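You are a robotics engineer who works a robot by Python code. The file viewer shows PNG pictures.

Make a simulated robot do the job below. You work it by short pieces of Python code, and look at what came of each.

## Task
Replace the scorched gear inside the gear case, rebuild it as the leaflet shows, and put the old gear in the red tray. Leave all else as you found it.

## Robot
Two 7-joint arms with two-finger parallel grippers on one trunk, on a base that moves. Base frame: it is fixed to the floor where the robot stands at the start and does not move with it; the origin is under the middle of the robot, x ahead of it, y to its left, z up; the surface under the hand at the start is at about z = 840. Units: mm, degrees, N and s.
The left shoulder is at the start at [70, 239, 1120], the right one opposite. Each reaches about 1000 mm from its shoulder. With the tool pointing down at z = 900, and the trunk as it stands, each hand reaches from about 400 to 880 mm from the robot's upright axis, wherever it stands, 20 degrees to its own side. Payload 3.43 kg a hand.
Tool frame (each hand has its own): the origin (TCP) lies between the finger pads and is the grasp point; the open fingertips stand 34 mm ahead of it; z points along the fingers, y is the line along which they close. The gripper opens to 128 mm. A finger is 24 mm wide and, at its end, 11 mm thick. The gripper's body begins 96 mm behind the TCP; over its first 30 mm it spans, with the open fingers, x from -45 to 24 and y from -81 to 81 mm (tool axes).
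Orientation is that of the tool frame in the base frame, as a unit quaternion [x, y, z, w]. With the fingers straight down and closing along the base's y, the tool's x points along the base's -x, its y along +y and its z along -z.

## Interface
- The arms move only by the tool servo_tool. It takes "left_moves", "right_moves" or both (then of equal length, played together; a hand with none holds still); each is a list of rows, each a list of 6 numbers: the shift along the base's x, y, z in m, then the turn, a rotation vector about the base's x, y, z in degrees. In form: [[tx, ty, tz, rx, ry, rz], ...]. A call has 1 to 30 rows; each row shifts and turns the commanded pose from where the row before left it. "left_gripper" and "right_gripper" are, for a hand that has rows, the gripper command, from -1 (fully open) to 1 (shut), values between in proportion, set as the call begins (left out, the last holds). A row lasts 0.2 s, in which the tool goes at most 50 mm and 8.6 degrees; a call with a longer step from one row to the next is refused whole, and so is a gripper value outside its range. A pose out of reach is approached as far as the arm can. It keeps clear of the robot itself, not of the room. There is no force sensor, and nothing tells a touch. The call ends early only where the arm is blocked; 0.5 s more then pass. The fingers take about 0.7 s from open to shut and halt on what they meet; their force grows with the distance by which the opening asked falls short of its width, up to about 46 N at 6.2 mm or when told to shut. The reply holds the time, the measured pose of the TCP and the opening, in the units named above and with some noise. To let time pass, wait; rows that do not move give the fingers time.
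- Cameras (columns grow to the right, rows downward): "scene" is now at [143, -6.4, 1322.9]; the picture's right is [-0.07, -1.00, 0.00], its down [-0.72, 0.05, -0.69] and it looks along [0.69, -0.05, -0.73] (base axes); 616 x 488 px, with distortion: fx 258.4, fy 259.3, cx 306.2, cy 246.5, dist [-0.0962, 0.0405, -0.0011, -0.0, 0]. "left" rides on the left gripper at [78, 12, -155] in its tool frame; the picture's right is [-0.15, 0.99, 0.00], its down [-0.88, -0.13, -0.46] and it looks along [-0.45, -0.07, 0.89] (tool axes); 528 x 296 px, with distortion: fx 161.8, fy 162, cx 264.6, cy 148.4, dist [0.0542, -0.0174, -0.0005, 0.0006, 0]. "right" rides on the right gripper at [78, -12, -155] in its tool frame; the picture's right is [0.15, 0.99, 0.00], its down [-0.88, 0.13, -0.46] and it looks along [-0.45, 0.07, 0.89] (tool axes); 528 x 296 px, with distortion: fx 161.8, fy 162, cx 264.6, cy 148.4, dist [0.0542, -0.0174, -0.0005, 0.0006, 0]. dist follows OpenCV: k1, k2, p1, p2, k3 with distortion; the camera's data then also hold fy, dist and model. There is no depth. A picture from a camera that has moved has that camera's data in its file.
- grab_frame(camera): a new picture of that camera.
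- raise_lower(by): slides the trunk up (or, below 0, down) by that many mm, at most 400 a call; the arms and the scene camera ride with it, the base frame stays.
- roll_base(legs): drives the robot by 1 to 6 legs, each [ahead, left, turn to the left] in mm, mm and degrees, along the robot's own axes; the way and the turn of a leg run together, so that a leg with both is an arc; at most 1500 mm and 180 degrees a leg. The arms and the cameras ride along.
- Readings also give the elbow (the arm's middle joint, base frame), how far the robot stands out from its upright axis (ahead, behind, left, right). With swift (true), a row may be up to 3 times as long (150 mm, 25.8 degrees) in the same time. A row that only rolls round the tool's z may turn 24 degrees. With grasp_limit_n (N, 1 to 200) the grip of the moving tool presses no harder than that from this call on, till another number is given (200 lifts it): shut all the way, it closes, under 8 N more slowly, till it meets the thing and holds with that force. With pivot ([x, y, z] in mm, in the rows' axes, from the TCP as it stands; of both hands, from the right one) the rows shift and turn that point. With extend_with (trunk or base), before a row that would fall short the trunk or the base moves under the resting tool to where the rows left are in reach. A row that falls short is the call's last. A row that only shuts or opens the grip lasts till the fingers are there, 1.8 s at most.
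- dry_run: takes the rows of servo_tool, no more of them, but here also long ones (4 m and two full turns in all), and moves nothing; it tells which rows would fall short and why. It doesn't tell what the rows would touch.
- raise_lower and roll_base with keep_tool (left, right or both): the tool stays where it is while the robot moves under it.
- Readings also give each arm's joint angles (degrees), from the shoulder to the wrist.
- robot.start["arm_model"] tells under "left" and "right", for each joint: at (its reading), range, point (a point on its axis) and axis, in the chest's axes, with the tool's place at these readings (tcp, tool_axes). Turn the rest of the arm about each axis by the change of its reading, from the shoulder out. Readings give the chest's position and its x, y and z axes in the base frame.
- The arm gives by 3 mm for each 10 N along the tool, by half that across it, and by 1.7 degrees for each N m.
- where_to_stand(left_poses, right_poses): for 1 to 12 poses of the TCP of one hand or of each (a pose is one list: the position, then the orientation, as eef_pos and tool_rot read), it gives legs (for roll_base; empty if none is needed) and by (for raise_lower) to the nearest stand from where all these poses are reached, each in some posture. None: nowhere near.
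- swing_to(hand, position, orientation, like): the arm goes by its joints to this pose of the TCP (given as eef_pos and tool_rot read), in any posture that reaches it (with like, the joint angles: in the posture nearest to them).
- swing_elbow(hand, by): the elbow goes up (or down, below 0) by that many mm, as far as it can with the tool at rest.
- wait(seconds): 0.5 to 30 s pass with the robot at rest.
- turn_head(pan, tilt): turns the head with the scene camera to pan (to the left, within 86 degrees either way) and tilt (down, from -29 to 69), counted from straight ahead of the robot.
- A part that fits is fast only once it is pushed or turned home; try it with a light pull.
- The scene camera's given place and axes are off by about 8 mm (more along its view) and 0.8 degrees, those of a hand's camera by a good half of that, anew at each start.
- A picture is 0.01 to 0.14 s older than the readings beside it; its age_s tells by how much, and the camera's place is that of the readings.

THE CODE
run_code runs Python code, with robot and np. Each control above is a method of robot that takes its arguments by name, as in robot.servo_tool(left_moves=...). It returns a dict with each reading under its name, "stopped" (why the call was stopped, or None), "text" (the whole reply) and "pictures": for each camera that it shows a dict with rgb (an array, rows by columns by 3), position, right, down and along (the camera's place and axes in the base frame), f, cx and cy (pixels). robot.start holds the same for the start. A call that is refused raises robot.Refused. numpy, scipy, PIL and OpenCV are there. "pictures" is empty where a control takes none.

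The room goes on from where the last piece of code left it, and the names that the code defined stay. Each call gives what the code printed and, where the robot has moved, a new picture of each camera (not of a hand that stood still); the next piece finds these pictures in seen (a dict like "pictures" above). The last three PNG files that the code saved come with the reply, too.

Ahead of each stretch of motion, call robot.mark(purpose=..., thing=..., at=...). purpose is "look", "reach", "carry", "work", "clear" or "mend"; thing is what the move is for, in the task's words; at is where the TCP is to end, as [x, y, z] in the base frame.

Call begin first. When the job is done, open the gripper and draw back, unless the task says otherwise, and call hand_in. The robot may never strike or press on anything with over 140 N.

Request:
begin()

```text
The code runs in /workdir/runs/start0.
time: 0.0
left_eef_pos: [664.1, 278.9, 1064.3]
left_tool_rot: [-0.001, 1.0, 0.0, -0.001]
left_opening: 128.1
left_joint angles: [94.3, 37.5, -67.4, 83.1, 90.3, -115.3, 46.4]
left_elbow: [428.4, 476.6, 1157.1]
right_eef_pos: [477.4, -211.7, 1080.9]
right_tool_rot: [0.0, 1.0, 0.0, -0.001]
right_opening: 127.8
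right_joint angles: [95.2, 42.1, -61.7, 119.4, -69.7, 115.1, -97.2]
right_elbow: [405.7, -509.3, 1164.5]
trunk travel left (down, up): [-600.0, 340.0]
robot x, y, heading: [1.4, -0.7, -0.0]
stands out: [724.0, 299.0, 561.0, 587.0]
chest position: [4.3, 0.1, 1119.8]
chest axes: [[1.0, 0.0, -0.0044], [0.0, 1.0, 0.0], [0.0044, 0.0, 1.0]]
head pan, tilt: [-4.2, 46.3]
at 0 s; pictures: scene, right, left
```

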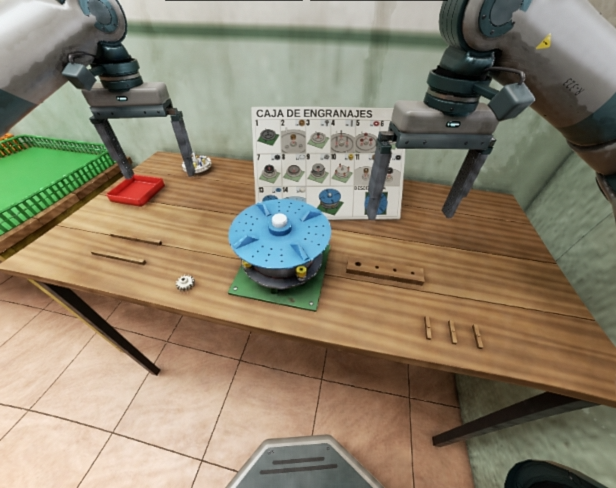

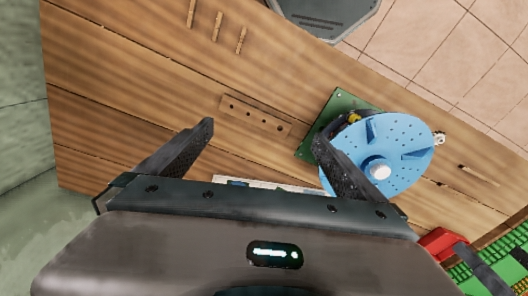

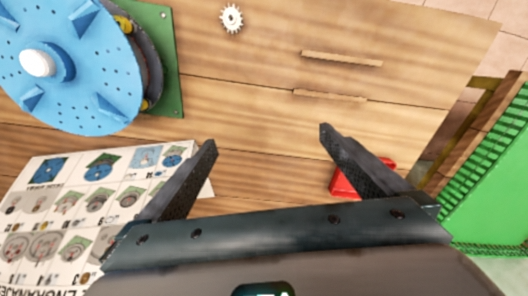

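```python
from PIL import Image
import cv2
s=robot.start
print(s.keys())
for k,v in s['pictures'].items():
    print(k,{a:(b if a!='rgb' else b.shape) for a,b in v.items()})
def save(img,name,box=None,k=3):
    if box is not None:
        img=img[box[1]:box[3],box[0]:box[2]]
    im=cv2.resize(img,None,fx=k,fy=k,interpolation=cv2.INTER_CUBIC)
    Image.fromarray(im).save(name)
P=s['pictures']
save(P['scene']['rgb'],'a.png',(240,95,420,235),7)
save(P['scene']['rgb'],'b.png',(160,180,440,330),5)
save(P['left']['rgb'][::-1,::-1].copy(),'c.png',(280,0,528,170),6)
print(s['arm_model'])
```

```text
dict_keys(['stopped', 'text', 'time', 'left_eef_pos', 'left_tool_rot', 'left_opening', 'left_joint angles', 'left_elbow', 'right_eef_pos', 'right_tool_rot', 'right_opening', 'right_joint angles', 'right_elbow', 'trunk travel left (down, up)', 'robot x, y, heading', 'stands out', 'chest position', 'chest axes', 'head pan, tilt', 'pictures', 'arm_model'])
scene {'position': array([ 143. ,   -6.4, 1322.9]), 'right': array([-7.400e-02, -9.973e-01,  4.000e-04]), 'down': array([-0.7243,  0.0535, -0.6874]), 'along': array([ 0.6855, -0.0511, -0.7263]), 'f': 258.4, 'cx': 306.2, 'cy': 246.5, 'fy': 259.3, 'dist': array([-0.0962,  0.0405, -0.0011, -0.    ,  0.    ]), 'model': 'radial', 'age_s': 0.037, 'rgb': (488, 616, 3)}
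right {'position': array([ 399.5, -223.9, 1236.4]), 'right': array([-1.452e-01,  9.894e-01,  4.000e-04]), 'down': array([0.8808, 0.1291, 0.4555]), 'along': array([ 0.4506,  0.0664, -0.8902]), 'f': 161.8, 'cx': 264.6, 'cy': 148.4, 'fy': 162.0, 'dist': array([ 0.0542, -0.0174, -0.0005,  0.0006,  0.    ]), 'model': 'radial', 'age_s': 0.016, 'rgb': (296, 528, 3)}
left {'position': array([ 587.7,  290.5, 1220.7]), 'right': array([1.448e-01, 9.895e-01, 3.000e-04]), 'down': array([ 0.8818, -0.1292,  0.4536]), 'along': array([ 0.4487, -0.0654, -0.8913]), 'f': 161.8, 'cx': 264.6, 'cy': 148.4, 'fy': 162.0, 'dist': array([ 0.0542, -0.0174, -0.0005,  0.0006,  0.    ]), 'model': 'radial', 'age_s': 0.027, 'rgb': (296, 528, 3)}
{'left': {'at': [94.26, 37.45, -67.38, 83.05, 90.28, -115.31, 46.37], 'range': [[-66.0, 170.0], [-23.0, 147.0], [-147.0, 147.0], [2.0, 144.0], [-164.0, 164.0], [-115.0, 115.0], [-172.0, 172.0]], 'point': [[65.1, 163.2, 0.7], [65.1, 239.4, 0.7], [166.8, 317.5, 8.7], [421.4, 476.0, 41.3], [511.9, 428.2, 88.2], [654.1, 278.5, 187.1], [654.5, 278.5, 132.1]], 'axis': [[0.0, -1.0, 0.0], [-0.0786, 0.0, 0.9969], [-0.7914, -0.6081, -0.0624], [0.3057, -0.3053, -0.9018], [-0.6212, 0.6538, -0.4319], [-0.723, -0.6908, -0.0057], [-0.0076, -0.0004, 1.0]], 'slides': [False, False, False, False, False, False, False], 'tcp': [655.9, 278.6, -48.9], 'tool_axes': [[-1.0, -0.0011, -0.0076], [-0.0011, 1.0, 0.0004], [0.0076, 0.0004, -1.0]]}, 'right': {'at': [95.24, 42.15, -61.74, 119.39, -69.73, 115.11, -97.24], 'range': [[-66.0, 170.0], [-23.0, 147.0], [-147.0, 147.0], [2.0, 144.0], [-164.0, 164.0], [-115.0, 115.0], [-172.0, 172.0]], 'point': [[65.1, -163.3, 0.6], [65.1, -239.5, 0.6], [160.0, -325.7, 9.7], [399.0, -505.7, 48.2], [440.7, -417.5, 104.5], [466.1, -211.9, 201.8], [466.5,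 -211.9, 146.8]], 'axis': [[0.0, -1.0, 0.0], [0.0957, 0.0, -0.9954], [0.738, -0.671, 0.0709], [-0.4005, -0.3511, 0.8464], [0.1111, 0.8983, 0.4251], [-0.992, 0.1262, -0.0076], [0.0077, -0.0001, -1.0]], 'slides': [False, False, False, False, False, False, False], 'tcp': [467.9, -211.9, -34.2], 'tool_axes': [[-1.0, 0.0002, -0.0077], [0.0002, 1.0, -0.0001], [0.0077, -0.0001, -1.0]]}}
at 0 s; pictures: a.png, b.png, c.png
```

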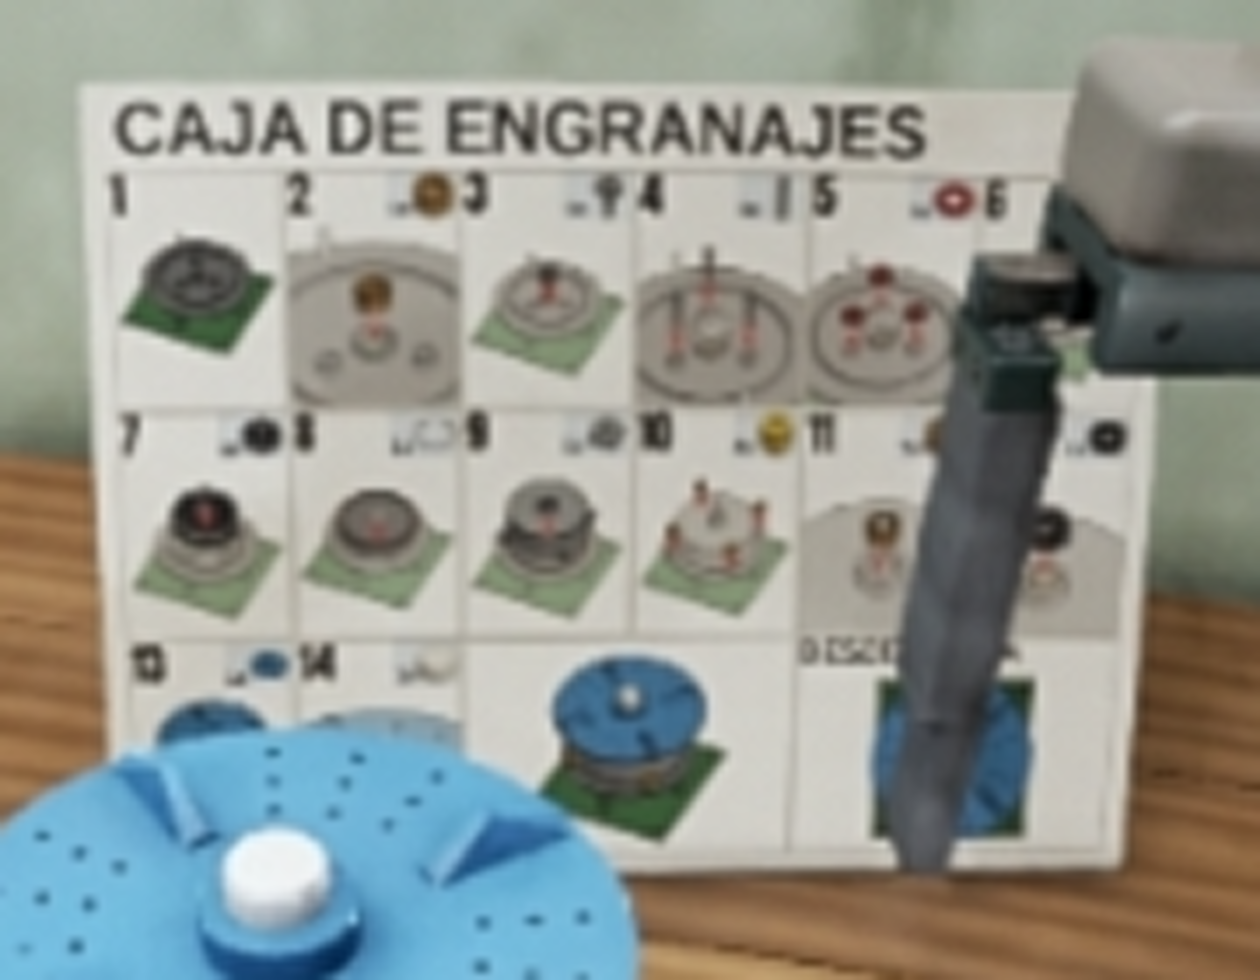

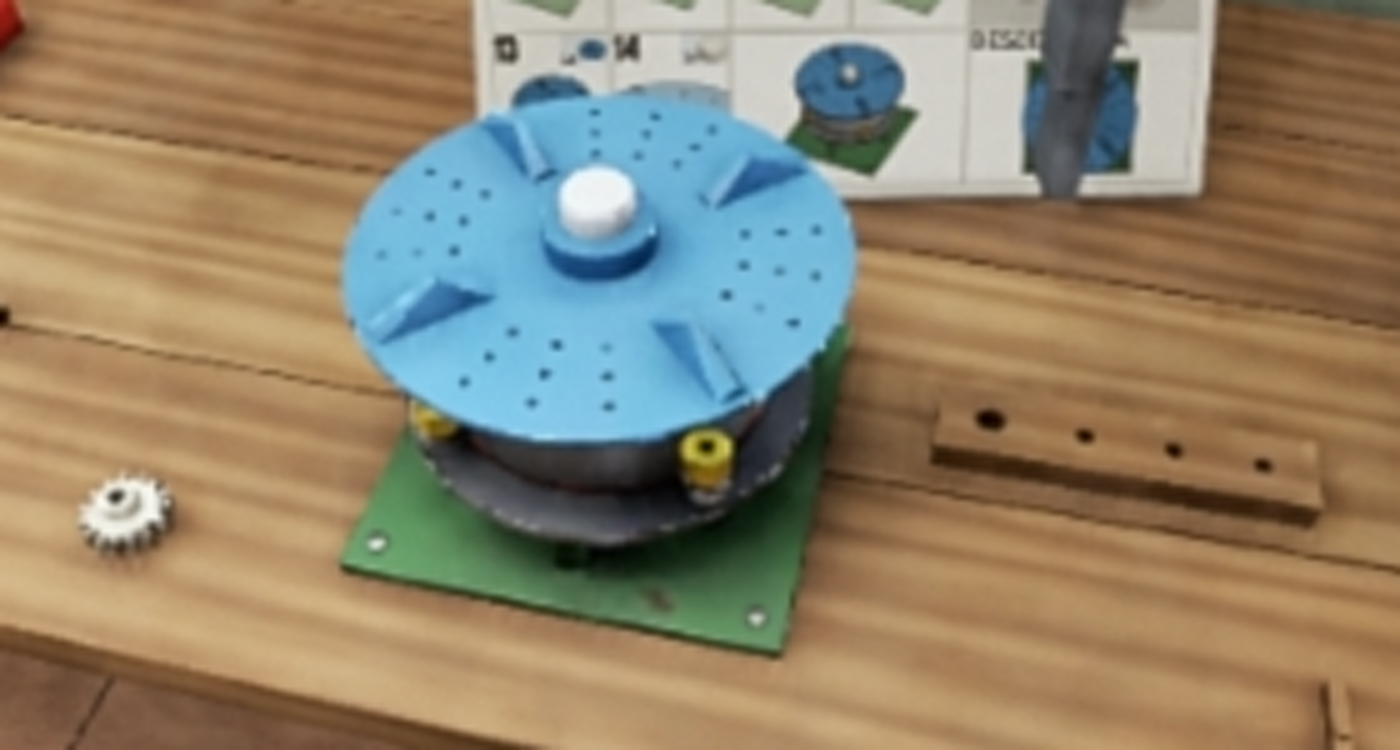

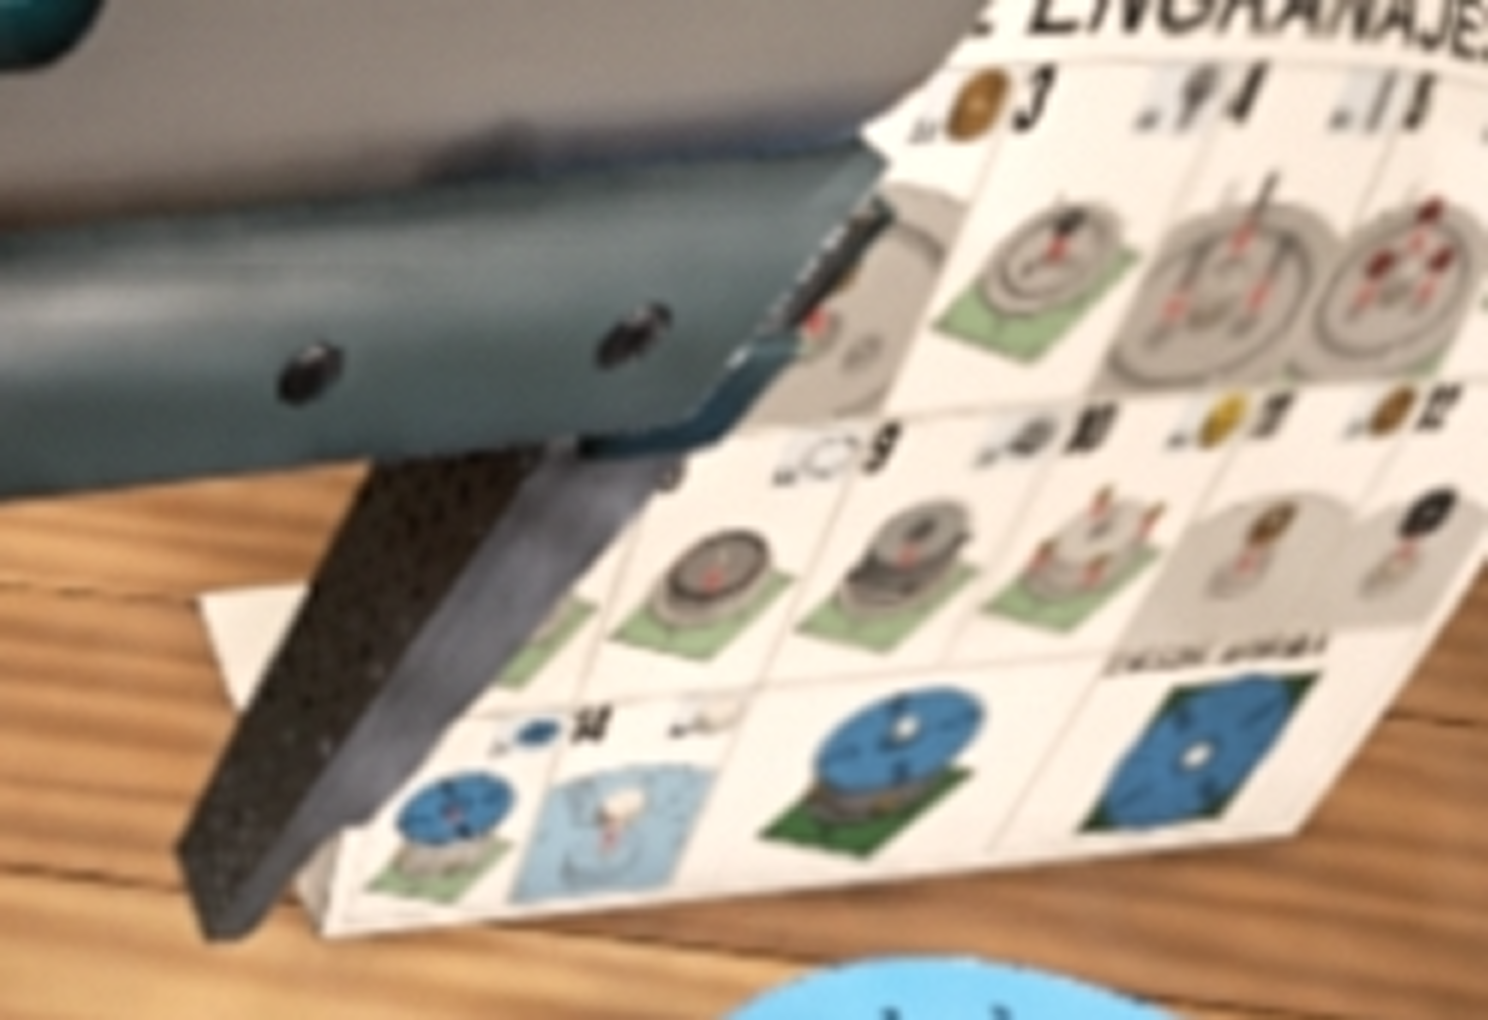

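```python
def grab(cam,n=1):
    acc=None
    for i in range(n):
        r=robot.grab_frame(camera=cam)
        p=r['pictures'][cam]
        a=p['rgb'].astype(np.float32)
        acc=a if acc is None else acc+a
    p=dict(p); p['rgb']=np.clip(acc/n,0,255).round().astype(np.uint8); p['f32']=acc/n
    return p
S0=grab('scene',12); L0=grab('left',12); R0=grab('right',12)
def save(img,name,box=None,k=3,sharp=0.0,gamma=1.0,grid=0):
    if isinstance(img,dict): img=img['rgb']
    x0=y0=0
    if box is not None:
        img=img[box[1]:box[3],box[0]:box[2]]; x0,y0=box[0],box[1]
    im=cv2.resize(img.astype(np.float32),None,fx=k,fy=k,interpolation=cv2.INTER_CUBIC)
    if sharp:
        im=im+sharp*(im-cv2.GaussianBlur(im,(0,0),k*0.9))
    im=np.clip(im,0,255)
    if gamma!=1: im=255*(im/255)**gamma
    im=np.ascontiguousarray(im.astype(np.uint8))
    if grid:
        H,W=im.shape[:2]
        for gx in range((x0//grid+1)*grid,x0+img.shape[1],grid):
            X=int((gx-x0+0.5)*k); cv2.line(im,(X,0),(X,10),(255,0,255),1); cv2.putText(im,str(gx),(X-12,22),0,0.4,(255,0,255),1)
        for gy in range((y0//grid+1)*grid,y0+img.shape[0],grid):
            Y=int((gy-y0+0.5)*k); cv2.line(im,(0,Y),(10,Y),(255,0,255),1); cv2.putText(im,str(gy),(12,Y+4),0,0.4,(255,0,255),1)
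    Image.fromarray(im).save(name)
save(S0,'a.png',(245,100,410,225),9,sharp=1.0)
save(S0,'b.png',(80,140,240,300),7,sharp=0.6)
save(R0,'c.png',(160,0,470,220),5,sharp=0.6)
```

```text
at 0 s; pictures: a.png, b.png, c.png
```

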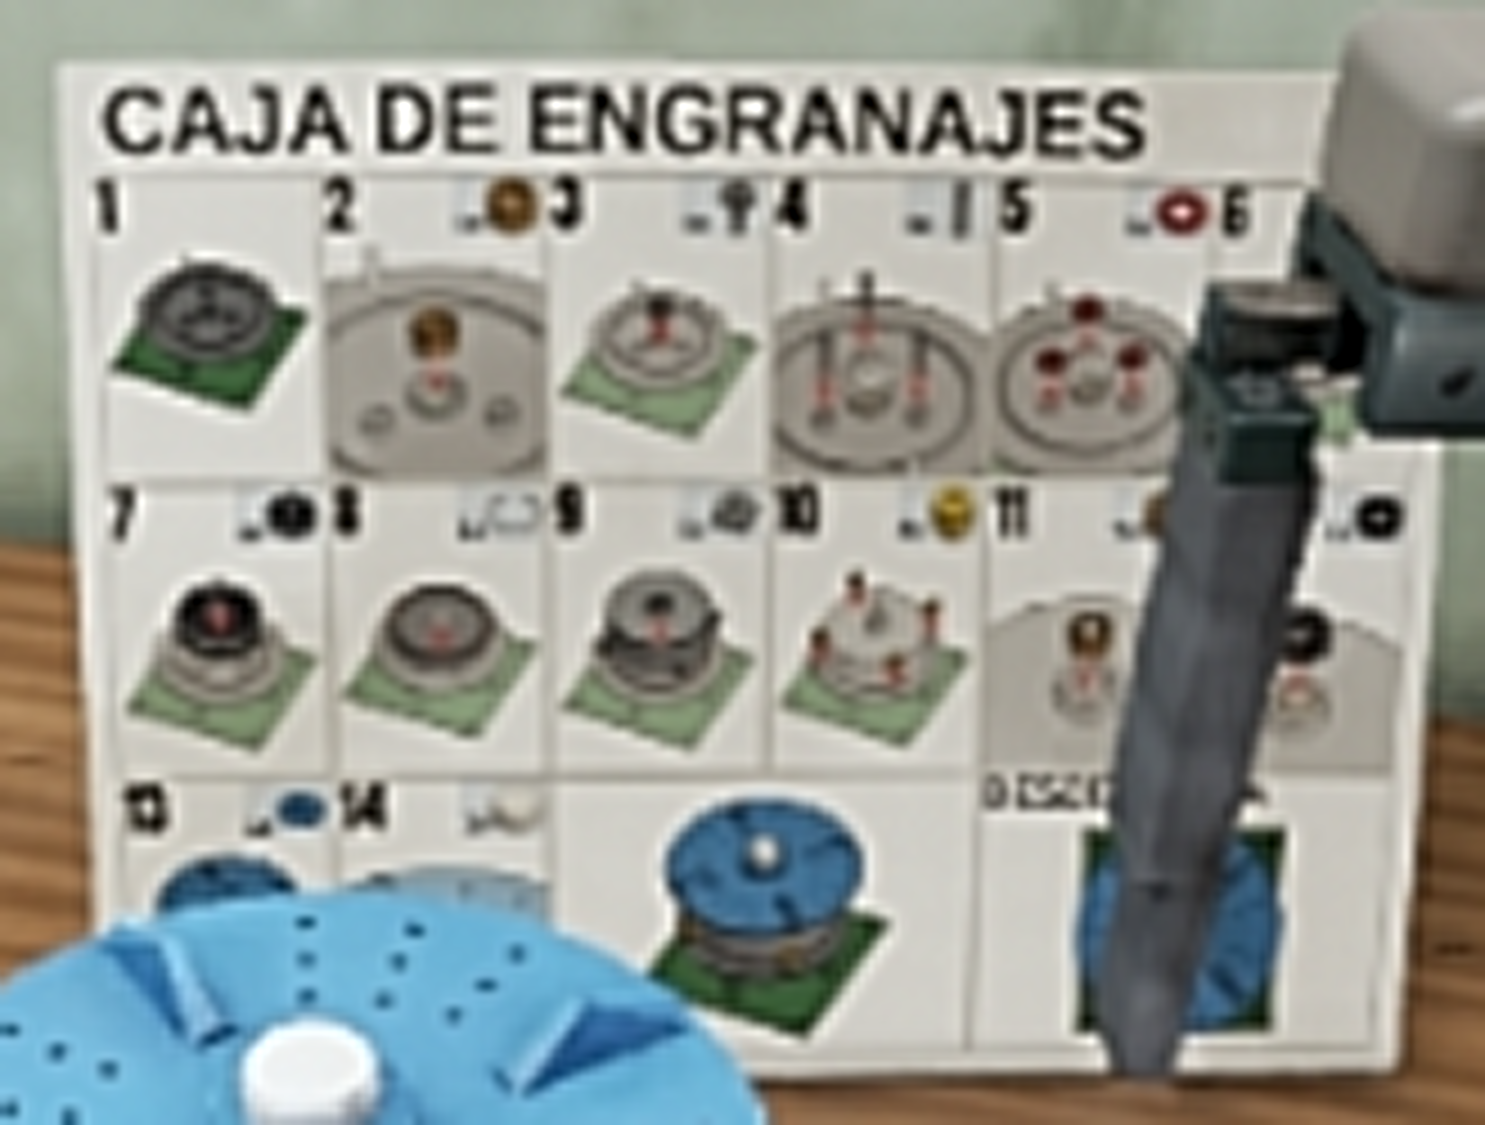

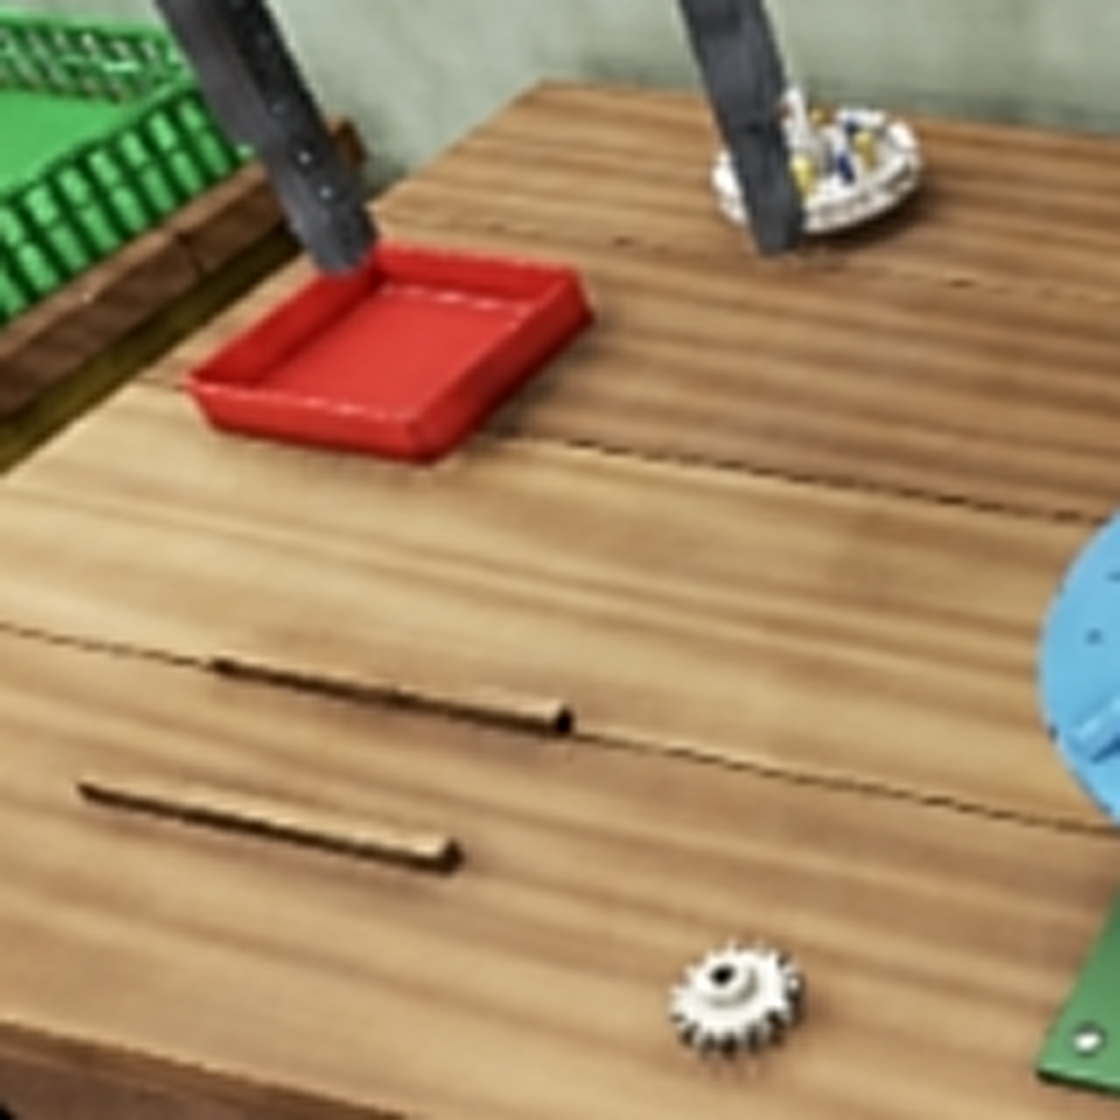

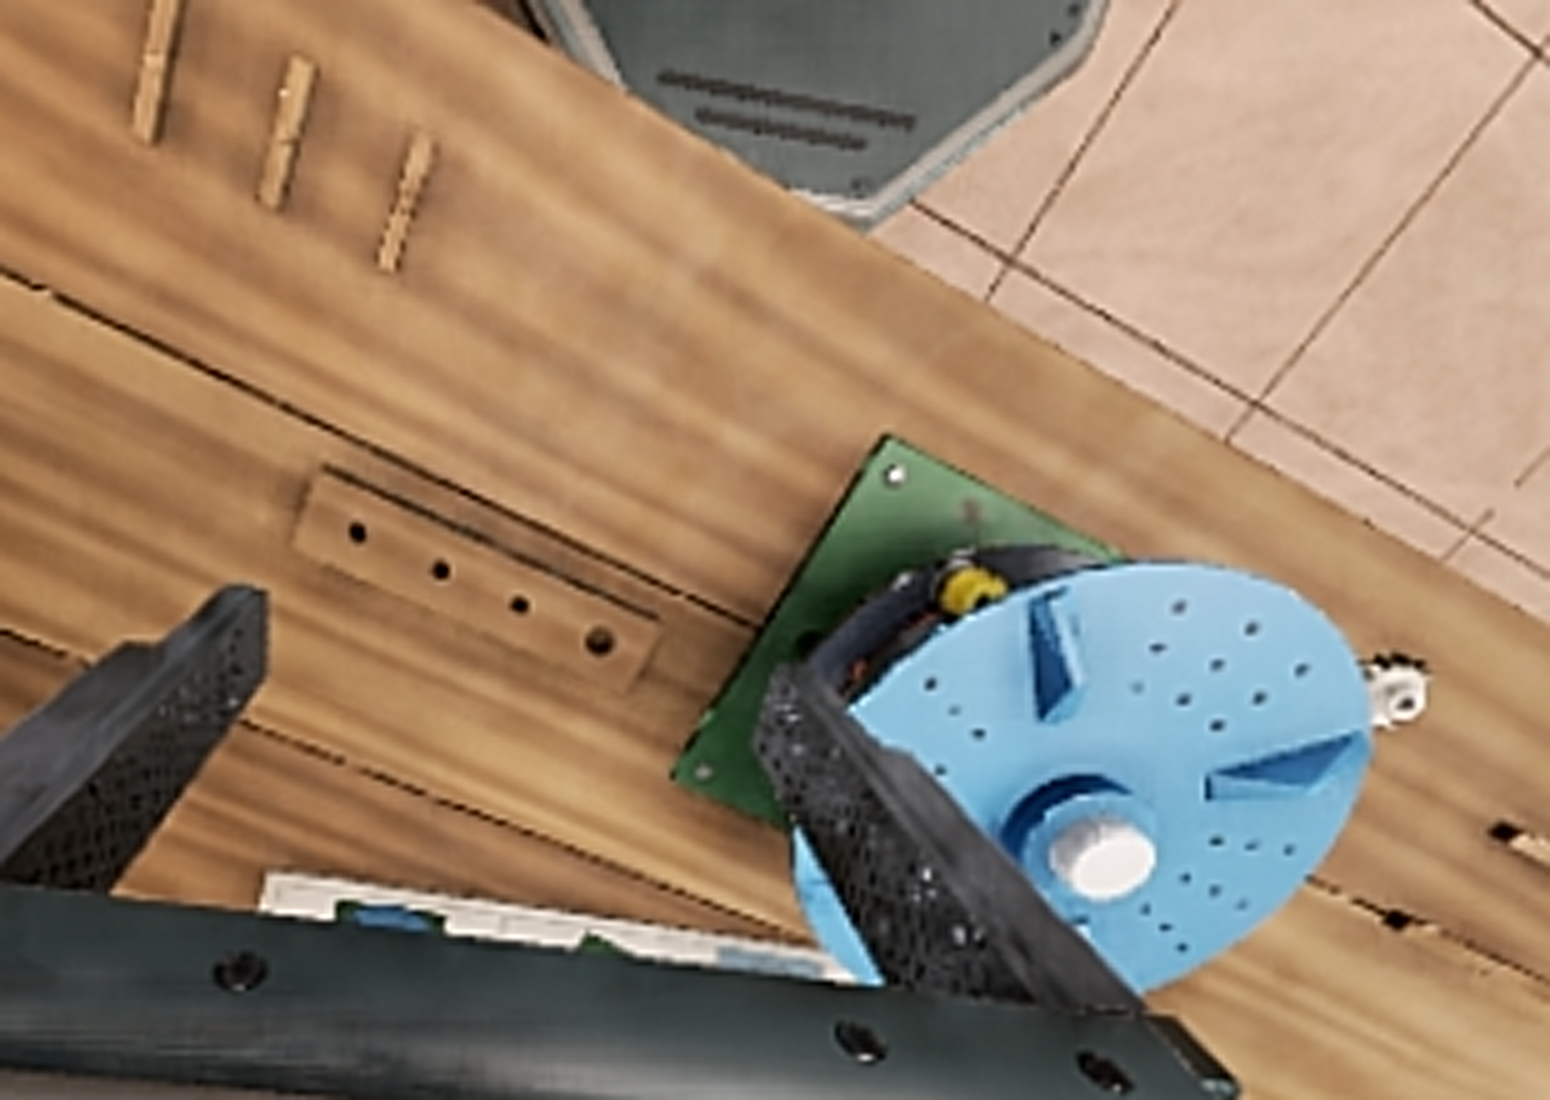

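```python
from scipy.spatial.transform import Rotation as Rot
from scipy.optimize import least_squares
np.set_printoptions(precision=2,suppress=True,linewidth=160)
def Kof(p): return np.array([[p['f'],0,p['cx']],[0,p['fy'],p['cy']],[0,0,1.]])
def Rof(p):
    M=np.stack([p['right'],p['down'],p['along']],1); u,_,vt=np.linalg.svd(M); return u@vt
def ray(p,uv):
    n=cv2.undistortPointsIter(np.array([[uv]],float),Kof(p),np.array(p['dist'],float),None,None,(3,50,1e-9))[0,0]
    d=Rof(p)@np.array([n[0],n[1],1.]); return np.array(p['position'],float),d/np.linalg.norm(d)
def onz(p,uv,z):
    o,d=ray(p,uv); return o+d*(z-o[2])/d[2]
def proj(p,X):
    X=np.atleast_2d(np.array(X,float)); c=(X-p['position'])@Rof(p)
    x=c[:,0]/c[:,2]; y=c[:,1]/c[:,2]; r2=x*x+y*y; k1,k2,p1,p2,k3=p['dist']
    g=1+k1*r2+k2*r2*r2+k3*r2**3
    xd=x*g+2*p1*x*y+p2*(r2+2*x*x); yd=y*g+p1*(r2+2*y*y)+2*p2*x*y
    return np.stack([p['f']*xd+p['cx'],p['fy']*yd+p['cy']],1)
def tri(obs):
    A=np.zeros((3,3)); b=np.zeros(3)
    for p,uv in obs:
        o,d=ray(p,uv); M=np.eye(3)-np.outer(d,d); A+=M; b+=M@o
    X=np.linalg.solve(A,b)
    return X,[ (proj(p,X)[0]-uv).round(1) for p,uv in obs]
save(S0,'a.png',(215,185,345,320),10,grid=10)
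save(L0,'b.png',(0,0,260,150),6,grid=10)
save(R0,'c.png',(280,75,460,210),8,grid=10)
```

```text
at 0 s; pictures: a.png, b.png, c.png
```

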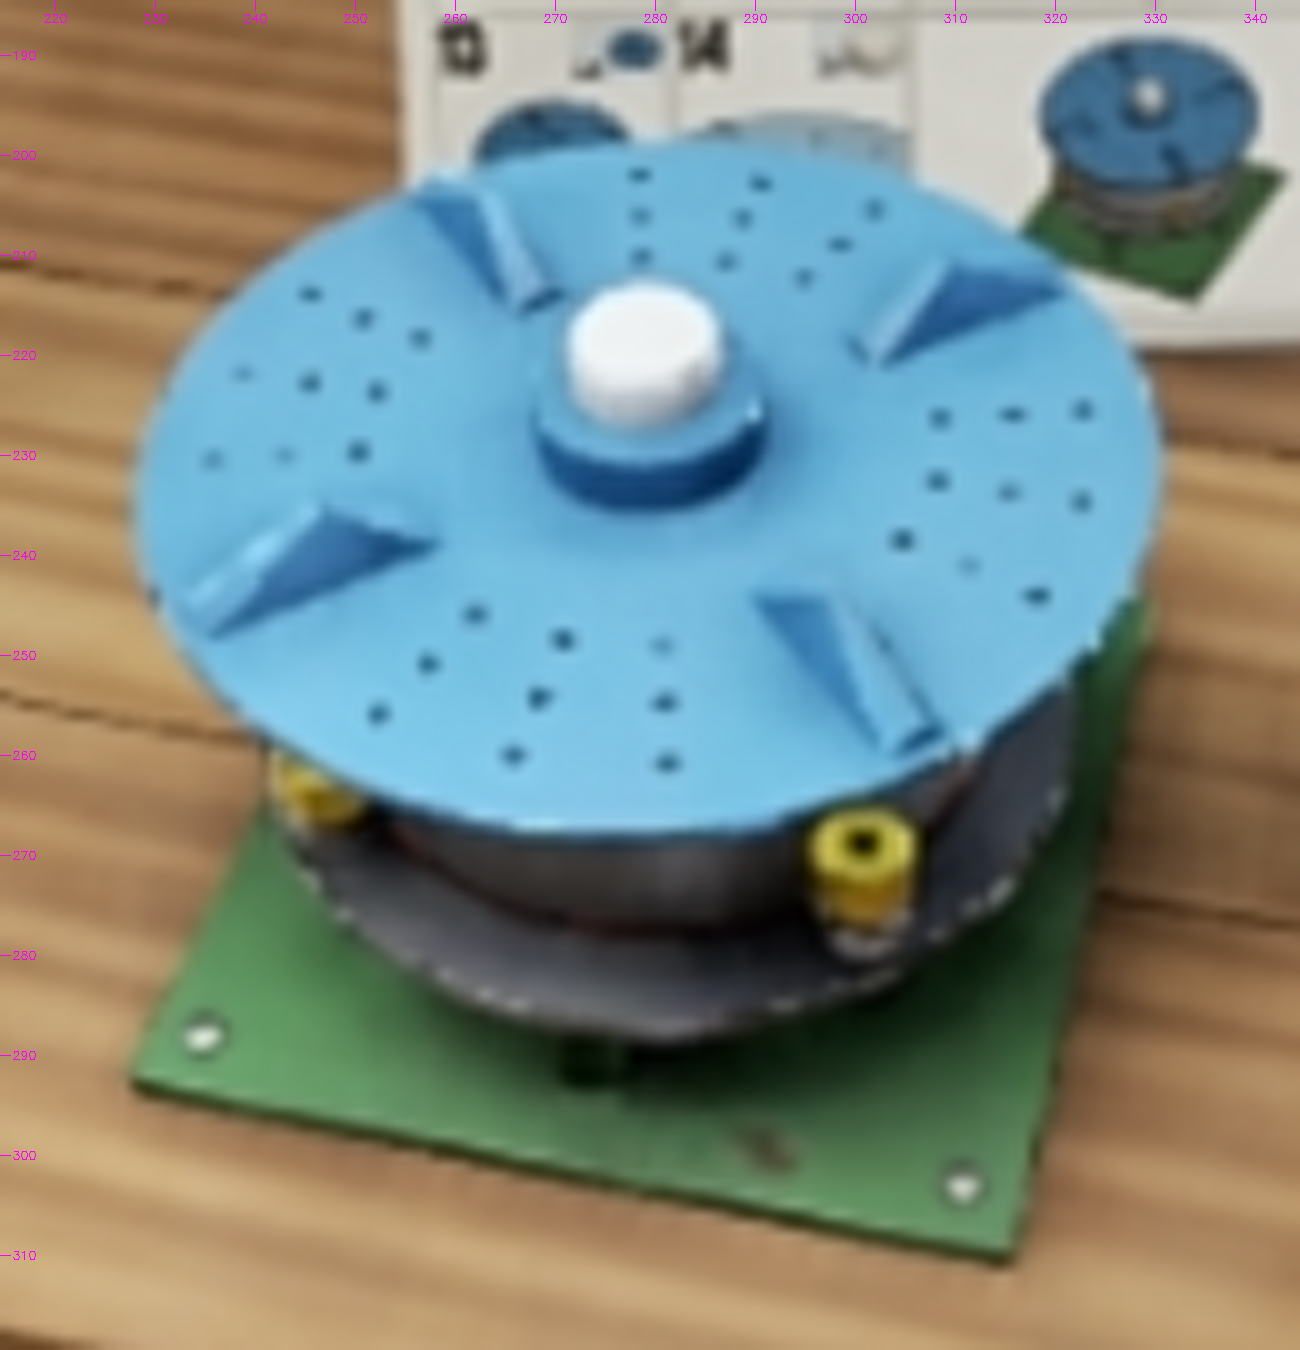

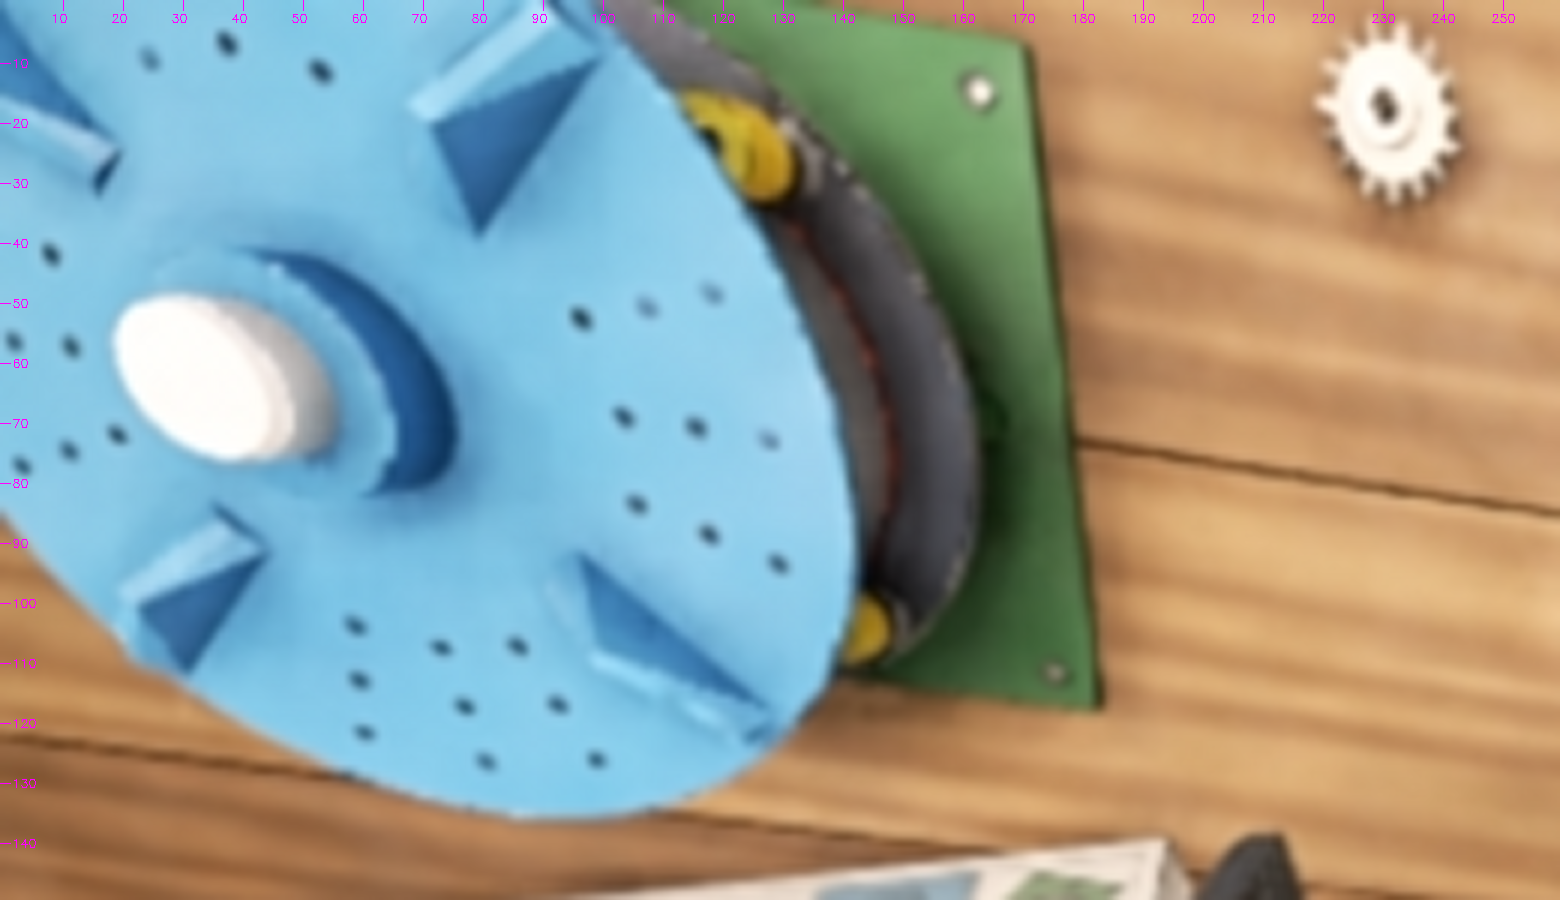

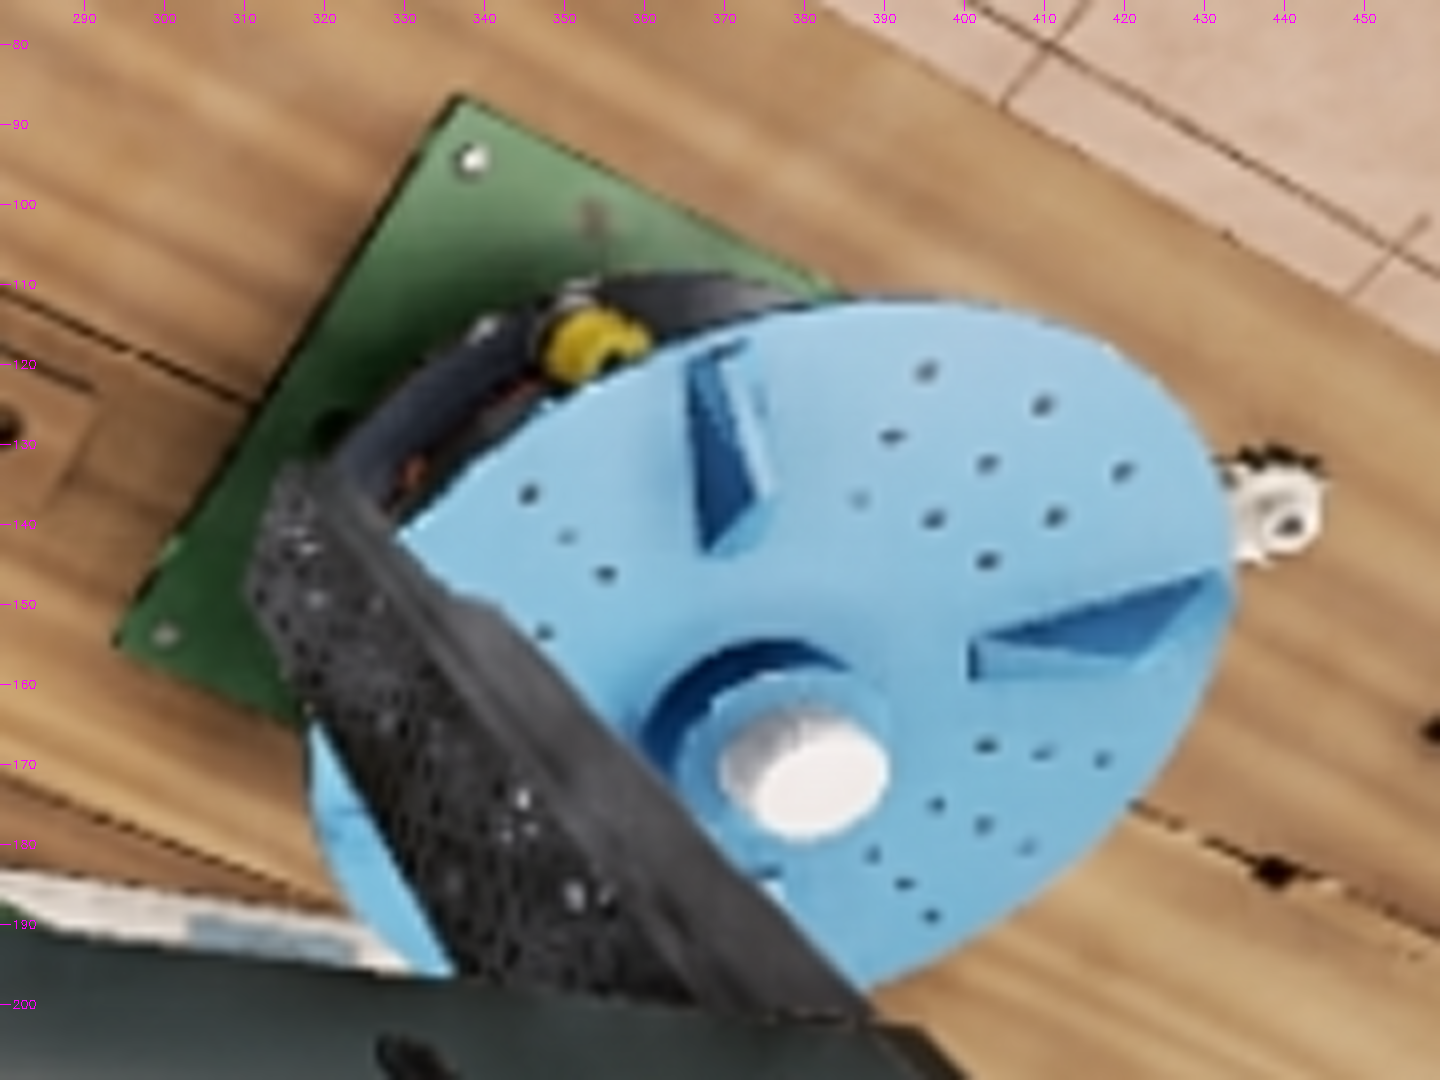

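```python
def px(X,Y,x0,y0,k): return np.array([x0+X/k-0.5,y0+Y/k-0.5])
s_=lambda X,Y:px(X,Y,215,185,10); l_=lambda X,Y:px(X,Y,0,0,6); r_=lambda X,Y:px(X,Y,280,75,8)
for p,c in ((S0,'scene'),(L0,'left'),(R0,'right')): p['cam']=c
def refine(p,uv,rad=2,dark=True):
    g=p['f32'].mean(2) if 'f32' in p else p['rgb'].astype(float).mean(2)
    u,v=int(round(uv[0])),int(round(uv[1]))
    w=g[max(v-rad,0):v+rad+1,max(u-rad,0):u+rad+1]
    if w.shape!=(2*rad+1,2*rad+1): return np.array(uv)
    b=np.median(w); d=(b-w) if dark else (w-b); d=np.clip(d-0.2*d.max(),0,None)
    yy,xx=np.mgrid[-rad:rad+1,-rad:rad+1]
    return np.array([u+(d*xx).sum()/d.sum(),v+(d*yy).sum()/d.sum()])
dS={'n':[(475,614),(428,663),(379,714),(563,640),(540,697),(513,755),(663,646),(665,702),(667,763)],
'l':[(420,338),(364,318),(310,293),(377,392),(310,383),(243,374),(358,452),(285,456),(212,459)],
'f':[(804,277),(840,245),(875,209),(727,262),(743,218),(761,182),(641,257),(640,216),(640,175)],
'r':[(903,540),(969,566),(1036,596),(938,481),(1010,492),(1082,501),(940,417),(1013,414),(1083,410)]}
N=None
dL={'n':[(321,70),N,N,(227,44),N,N,(150,59),N,N],
'l':[(637,503),(709,534),(779,564),(624,417),(696,427),(768,440),(581,318),(647,306),(712,293)],
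'f':[(356,626),(360,680),(365,733),(441,648),(465,706),(486,762),(517,645),(558,705),(597,760)],
'r':[(51,254),N,N,(71,346),(14,342),N,(118,435),(69,451),(22,466)]}
dR={'n':[(988,560),(1056,517),(1123,471),(934,519),(988,463),(1043,405),(860,499),(892,436),(927,371)],
'l':[(873,854),(904,883),(931,916),(936,804),(983,824),(1028,847),(986,745),(1045,752),(1103,760)],
'f':[N]*9,'r':[(606,573),(567,537),(529,494)]+[N]*6}
OBS={}
def add(name,p,uv): OBS.setdefault(name,[]).append((p,np.array(uv,float)))
for sec in 'nlfr':
    for i in range(9):
        for D,p,f in ((dS,S0,s_),(dL,L0,l_),(dR,R0,r_)):
            if D[sec][i]: add('dot'+sec+str(i),p,f(*D[sec][i]))
add('sNL',S0,s_(204,1037)); add('sNL',L0,l_(979,91))
add('sNR',S0,s_(963,1187)); add('sNR',R0,r_(472,159))
add('gear',L0,l_(1384,105)); add('gear',R0,r_(1291,525)); add('gear',S0,px(722,974,80,140,7))
add('cap',S0,s_(644,335)); add('cap',L0,l_(200,378)); add('cap',R0,r_(818,785))
add('nutNR',S0,s_(863,843)); add('nutNR',R0,r_(615,358))
hs=[(990,419),(1085,435),(1174,450),(1263,465)]; hr=[(599,640),(519,605),(441,570),(357,532)]
for i in range(4):
    add('h%d'%i,S0,refine(S0,px(*hs[i],160,180,5),3)); add('h%d'%i,R0,refine(R0,px(*hr[i],160,0,5),3))
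CAL={'scene':np.zeros(6),'left':np.zeros(6),'right':np.zeros(6)}
def cor(p,cal=None):
    c=(cal or CAL)[p['cam']]; q=dict(p); R=Rof(p)
    q['position']=np.array(p['position'])+R@c[:3]; R2=R@Rot.from_rotvec(np.radians(c[3:])).as_matrix()
    q['right'],q['down'],q['along']=R2.T; return q
def T(name): return tri([(cor(p),uv) for p,uv in OBS[name]])
for n in OBS:
    if len(OBS[n])>1 and (not n.startswith('dot') or n.endswith('0')): print(n,*T(n))
def BA(extra=None,verbose=True):
    names=[n for n in OBS if len(OBS[n])>1]
    X0=np.array([T(n)[0] for n in names]); cams=['scene','left','right']
    views={}
    for i,n in enumerate(names):
        for p,uv in OBS[n]: views.setdefault(id(p),[p,[],[]]); views[id(p)][1].append(i); views[id(p)][2].append(uv)
    def f(x):
        cal={c:x[6*i:6*i+6] for i,c in enumerate(cams)}; X=x[18:].reshape(-1,3); r=[]
        for p,idx,uv in views.values(): r.append(((proj(cor(p,cal),X[idx])-np.array(uv))/0.35).ravel())
        r.append(cal['scene']/np.array([4,4,7,.5,.5,.5]))
        for c in cams[1:]: r.append(cal[c]/np.array([2.3,2.3,3.5,.3,.3,.3]))
        if extra: r.append(np.array(extra(dict(zip(names,X)),cal)).ravel())
        return np.concatenate(r)
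    x0=np.concatenate([CAL[c] for c in cams]+[X0.ravel()])
    o=least_squares(f,x0,loss='soft_l1',f_scale=2)
    for i,c in enumerate(cams): CAL[c]=o.x[6*i:6*i+6]
    if verbose: print('rms',np.sqrt(np.mean(o.fun**2)),CAL)
    return dict(zip(names,o.x[18:].reshape(-1,3)))
PT=BA()
for n in PT: print(n,PT[n],T(n)[1])
```

```text
dotn0 [493.75  48.29 962.7 ] [array([ 2.6, -1.2]), array([ 3.7, -1.6]), array([1.7, 0.3])]
dotl0 [578.46  64.57 961.43] [array([ 2.1, -1.1]), array([ 2.9, -2.1]), array([1.1, 0.7])]
dotf0 [594.59 -17.67 963.47] [array([ 1.2, -2.2]), array([ 3.1, -2.8])]
dotr0 [509.67 -35.52 962.76] [array([ 2.3, -1.9]), array([ 3.7, -2.7]), array([0.9, 0.5])]
sNL [482.63 124.77 843.94] [array([ 1.7, -1.3]), array([ 1.6, -2.2])]
sNR [437.98 -39.23 828.5 ] [array([0.3, 0.3]), array([0.2, 0.3])]
gear [506.65 243.62 852.07] [array([1.7, 0. ]), array([2.3, 0.1]), array([2.7, 0.1])]
cap [544.1   14.5  988.77] [array([ 2. , -1.4]), array([ 3.8, -2.5]), array([1. , 0.7])]
nutNR [473.1  -20.61 906.41] [array([0.3, 0.4]), array([0.3, 0.4])]
h0 [ 540.73 -163.52  830.94] [array([-0.1, -0.1]), array([-0.1, -0.1])]
h1 [ 525.32 -208.09  832.3 ] [array([0.1, 0.1]), array([0.1, 0.1])]
h2 [ 513.48 -249.99  831.55] [array([0.1, 0.1]), array([0.1, 0.1])]
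h3 [ 501.51 -292.35  830.03] [array([0.2, 0.1]), array([0.2, 0.2])]
rms 0.2961379656477969 {'scene': array([-0.28,  0.05, -0.08,  0.63,  0.28, -0.57]), 'left': array([ 0.07, -1.97,  3.68,  0.14,  0.01,  0.4 ]), 'right': array([-0.44,  1.91, -3.78, -0.1 ,  0.41,  0.08])}
dotn0 [494.82  50.83 964.87] [array([0., 0.]), array([0., 0.]), array([0., 0.])]
dotn1 [482.28  59.21 965.33] [array([-0.1, -0.1]), array([-0.1, -0.1])]
dotn2 [469.95  67.61 965.1 ] [array([-0. , -0.1]), array([-0.1, -0.1])]
dotn3 [486.79  33.65 964.83] [array([0. , 0.1]), array([-0. ,  0.1]), array([0.1, 0. ])]
dotn4 [472.23  37.64 965.26] [array([-0., -0.]), array([-0., -0.])]
dotn5 [458.11  42.13 965.17] [array([-0., -0.]), array([-0., -0.])]
dotn6 [484.69  14.82 964.66] [array([-0.1, -0.1]), array([-0.1, -0.2]), array([-0.2,  0. ])]
dotn7 [469.31  14.12 965.24] [array([0. , 0.1]), array([0. , 0.1])]
dotn8 [454.31  13.85 965.29] [array([0., 0.]), array([0., 0.])]
dotl0 [578.89  66.97 964.5 ] [array([-0. ,  0.1]), array([-0.1,  0.1]), array([0., 0.])]
dotl1 [587.24  79.57 964.34] [array([ 0., -0.]), array([ 0.1, -0.2]), array([-0.1,  0.1])]
dotl2 [596.06  91.95 964.51] [array([0.1, 0. ]), array([0.1, 0.1]), array([ 0.2, -0. ])]
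dotl3 [561.75  74.8  964.48] [array([0. , 0.1]), array([-0., -0.]), array([0. , 0.1])]
dotl4 [565.81  89.41 964.47] [array([-0.,  0.]), array([-0., -0.]), array([-0.,  0.])]
dotl5 [570.44 103.98 964.59] [array([ 0. , -0.2]), array([ 0.2, -0.1]), array([-0. , -0.2])]
dotl6 [542.8   77.29 964.76] [array([0. , 0.1]), array([-0.,  0.]), array([0., 0.])]
dotl7 [542.7   92.44 964.67] [array([-0. ,  0.1]), array([-0.1,  0. ]), array([-0.,  0.])]
dotl8 [542.51 107.42 964.8 ] [array([-0.,  0.]), array([-0.1,  0.2]), array([ 0., -0.])]
dotf0 [595.07 -16.66 964.42] [array([-0.,  0.]), array([-0.1,  0.1])]
dotf1 [607.28 -25.44 963.91] [array([ 0. , -0.1]), array([ 0.1, -0.1])]
dotf2 [620.07 -34.   963.79] [array([ 0., -0.]), array([ 0., -0.])]
dotf3 [602.9   -0.05 963.91] [array([ 0.1, -0.1]), array([ 0.2, -0.2])]
dotf4 [617.36  -3.64 964.34] [array([-0.,  0.]), array([-0.1,  0.1])]
dotf5 [631.75  -8.31 964.02] [array([ 0. , -0.1]), array([ 0.1, -0.1])]
dotf6 [604.95  19.2  964.42] [array([ 0. , -0.1]), array([ 0.1, -0.1])]
dotf7 [620.34  19.5  964.25] [array([ 0.1, -0.1]), array([ 0.1, -0.1])]
dotf8 [635.51  19.86 964.08] [array([-0.,  0.]), array([-0.1,  0.1])]
dotr0 [510.64 -33.1  964.51] [array([0., 0.]), array([-0. , -0.1]), array([-0. ,  0.1])]
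dotr1 [502.8  -45.6  964.44] [array([-0., -0.]), array([-0., -0.])]
dotr2 [493.83 -58.04 964.23] [array([0., 0.]), array([0., 0.])]
dotr3 [527.92 -41.46 964.19] [array([ 0., -0.]), array([ 0., -0.])]
dotr4 [523.82 -55.84 964.25] [array([ 0., -0.]), array([ 0.1, -0.1])]
dotr6 [546.77 -43.15 964.46] [array([-0. ,  0.1]), array([-0.1,  0.1])]
dotr7 [547.31 -58.61 964.18] [array([-0.,  0.]), array([-0.,  0.])]
dotr8 [547.66 -73.47 964.37] [array([ 0., -0.]), array([ 0., -0.])]
sNL [484.68 124.92 844.21] [array([-0.,  0.]), array([-0.,  0.])]
sNR [436.47 -41.9  843.96] [array([0., 0.]), array([0., 0.])]
gear [507.34 243.84 857.3 ] [array([0. , 0.1]), array([0.2, 0. ]), array([0.1, 0.1])]
cap [544.95  17.27 990.86] [array([-0.2,  0.1]), array([-0.3,  0.1]), array([-0.1, -0. ])]
nutNR [471.18 -23.   918.37] [array([0.1, 0.2]), array([0.1, 0.2])]
h0 [ 536.11 -163.04  849.21] [array([-0.2, -0.2]), array([-0.1, -0.2])]
h1 [ 520.92 -206.23  851.36] [array([0., 0.]), array([0., 0.])]
h2 [ 509.15 -246.66  851.61] [array([-0., -0.]), array([-0., -0.])]
h3 [ 497.29 -287.31  851.15] [array([0., 0.]), array([0., 0.])]
at 0 s; pictures: none, as the robot has not moved
```

```python
D=np.array([PT[n] for n in PT if n.startswith('dot')]); rr=np.array([int(n[-1])%3 for n in PT if n.startswith('dot')])
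o=least_squares(lambda x:np.hypot(D[:,0]-x[0],D[:,1]-x[1])-x[2:][rr],[545,17,60,75,90]); print(o.x)
A=np.c_[D[:,:2]-o.x[:2],np.ones(len(D))]; print(np.linalg.lstsq(A,D[:,2],rcond=None)[0]*[1000,1000,1])
C=o.x[:2].copy()
def circ(c,r,z,n=72):
    a=np.linspace(0,2*np.pi,n+1); return np.c_[c[0]+r*np.cos(a),c[1]+r*np.sin(a),np.full(n+1,z)]
def over(p,name,box,k,curves=(),pts=(),sharp=0,gamma=1.0,grid=10):
    save(p,name,box,k,sharp=sharp,gamma=gamma,grid=grid); im=np.array(Image.open(name)); q=cor(p)
    cols=[(255,0,0),(0,255,0),(255,255,0),(255,0,255),(0,255,255),(255,128,0)]
    for i,c in enumerate(curves):
        uv=(proj(q,c)-np.array(box[:2])+0.5)*k
        for a in uv: cv2.circle(im,(int(a[0]),int(a[1])),1,cols[i%6],-1)
    for a in pts:
        uv=(proj(q,a)[0]-np.array(box[:2])+0.5)*k; cv2.drawMarker(im,(int(uv[0]),int(uv[1])),(255,0,0),cv2.MARKER_CROSS,12,1)
    Image.fromarray(im).save(name)
def ortho(p,z,xr,yr,k=2,name=None,grid=50,gamma=1.0):
    q=cor(p); xs=np.arange(xr[1],xr[0],-1/k); ys=np.arange(yr[1],yr[0],-1/k)
    XX,YY=np.meshgrid(xs,ys,indexing='ij'); uv=proj(q,np.c_[XX.ravel(),YY.ravel(),np.full(XX.size,z)]).astype(np.float32)
    im=cv2.remap(p['rgb'],uv[:,0].reshape(XX.shape),uv[:,1].reshape(XX.shape),cv2.INTER_CUBIC)
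    if gamma!=1: im=(255*(im/255.)**gamma).astype(np.uint8)
    if grid:
        for x in range(int(np.ceil(xr[0]/grid)*grid),int(xr[1]),grid):
            for y in range(int(np.ceil(yr[0]/grid)*grid),int(yr[1]),grid):
                cv2.drawMarker(im,(int((yr[1]-y)*k),int((xr[1]-x)*k)),(255,0,255),cv2.MARKER_CROSS,5,1)
            cv2.putText(im,str(x),(2,int((xr[1]-x)*k)+4),0,0.4,(255,0,255),1)
        for y in range(int(np.ceil(yr[0]/grid)*grid),int(yr[1]),grid): cv2.putText(im,str(y),(int((yr[1]-y)*k)-12,12),0,0.4,(255,0,255),1)
    if name: Image.fromarray(im).save(name)
    return im
cur=[circ(C,100,964.5,144),circ(C,22.5,964.5),circ(C,22.5,978),circ(C,14,991),circ(C,14,978),circ(PT['nutNR'],11,918.4)]
over(S0,'a.png',(215,185,345,320),9,cur); over(L0,'b.png',(0,0,200,150),7,cur)
ortho(S0,840,(250,1050),(-650,750),1.1,'c.png')
```

```text
[544.87  16.92  60.4   75.52  90.6 ]
[ -5.76   3.42 964.53]
at 0 s; pictures: a.png, b.png, c.png
```

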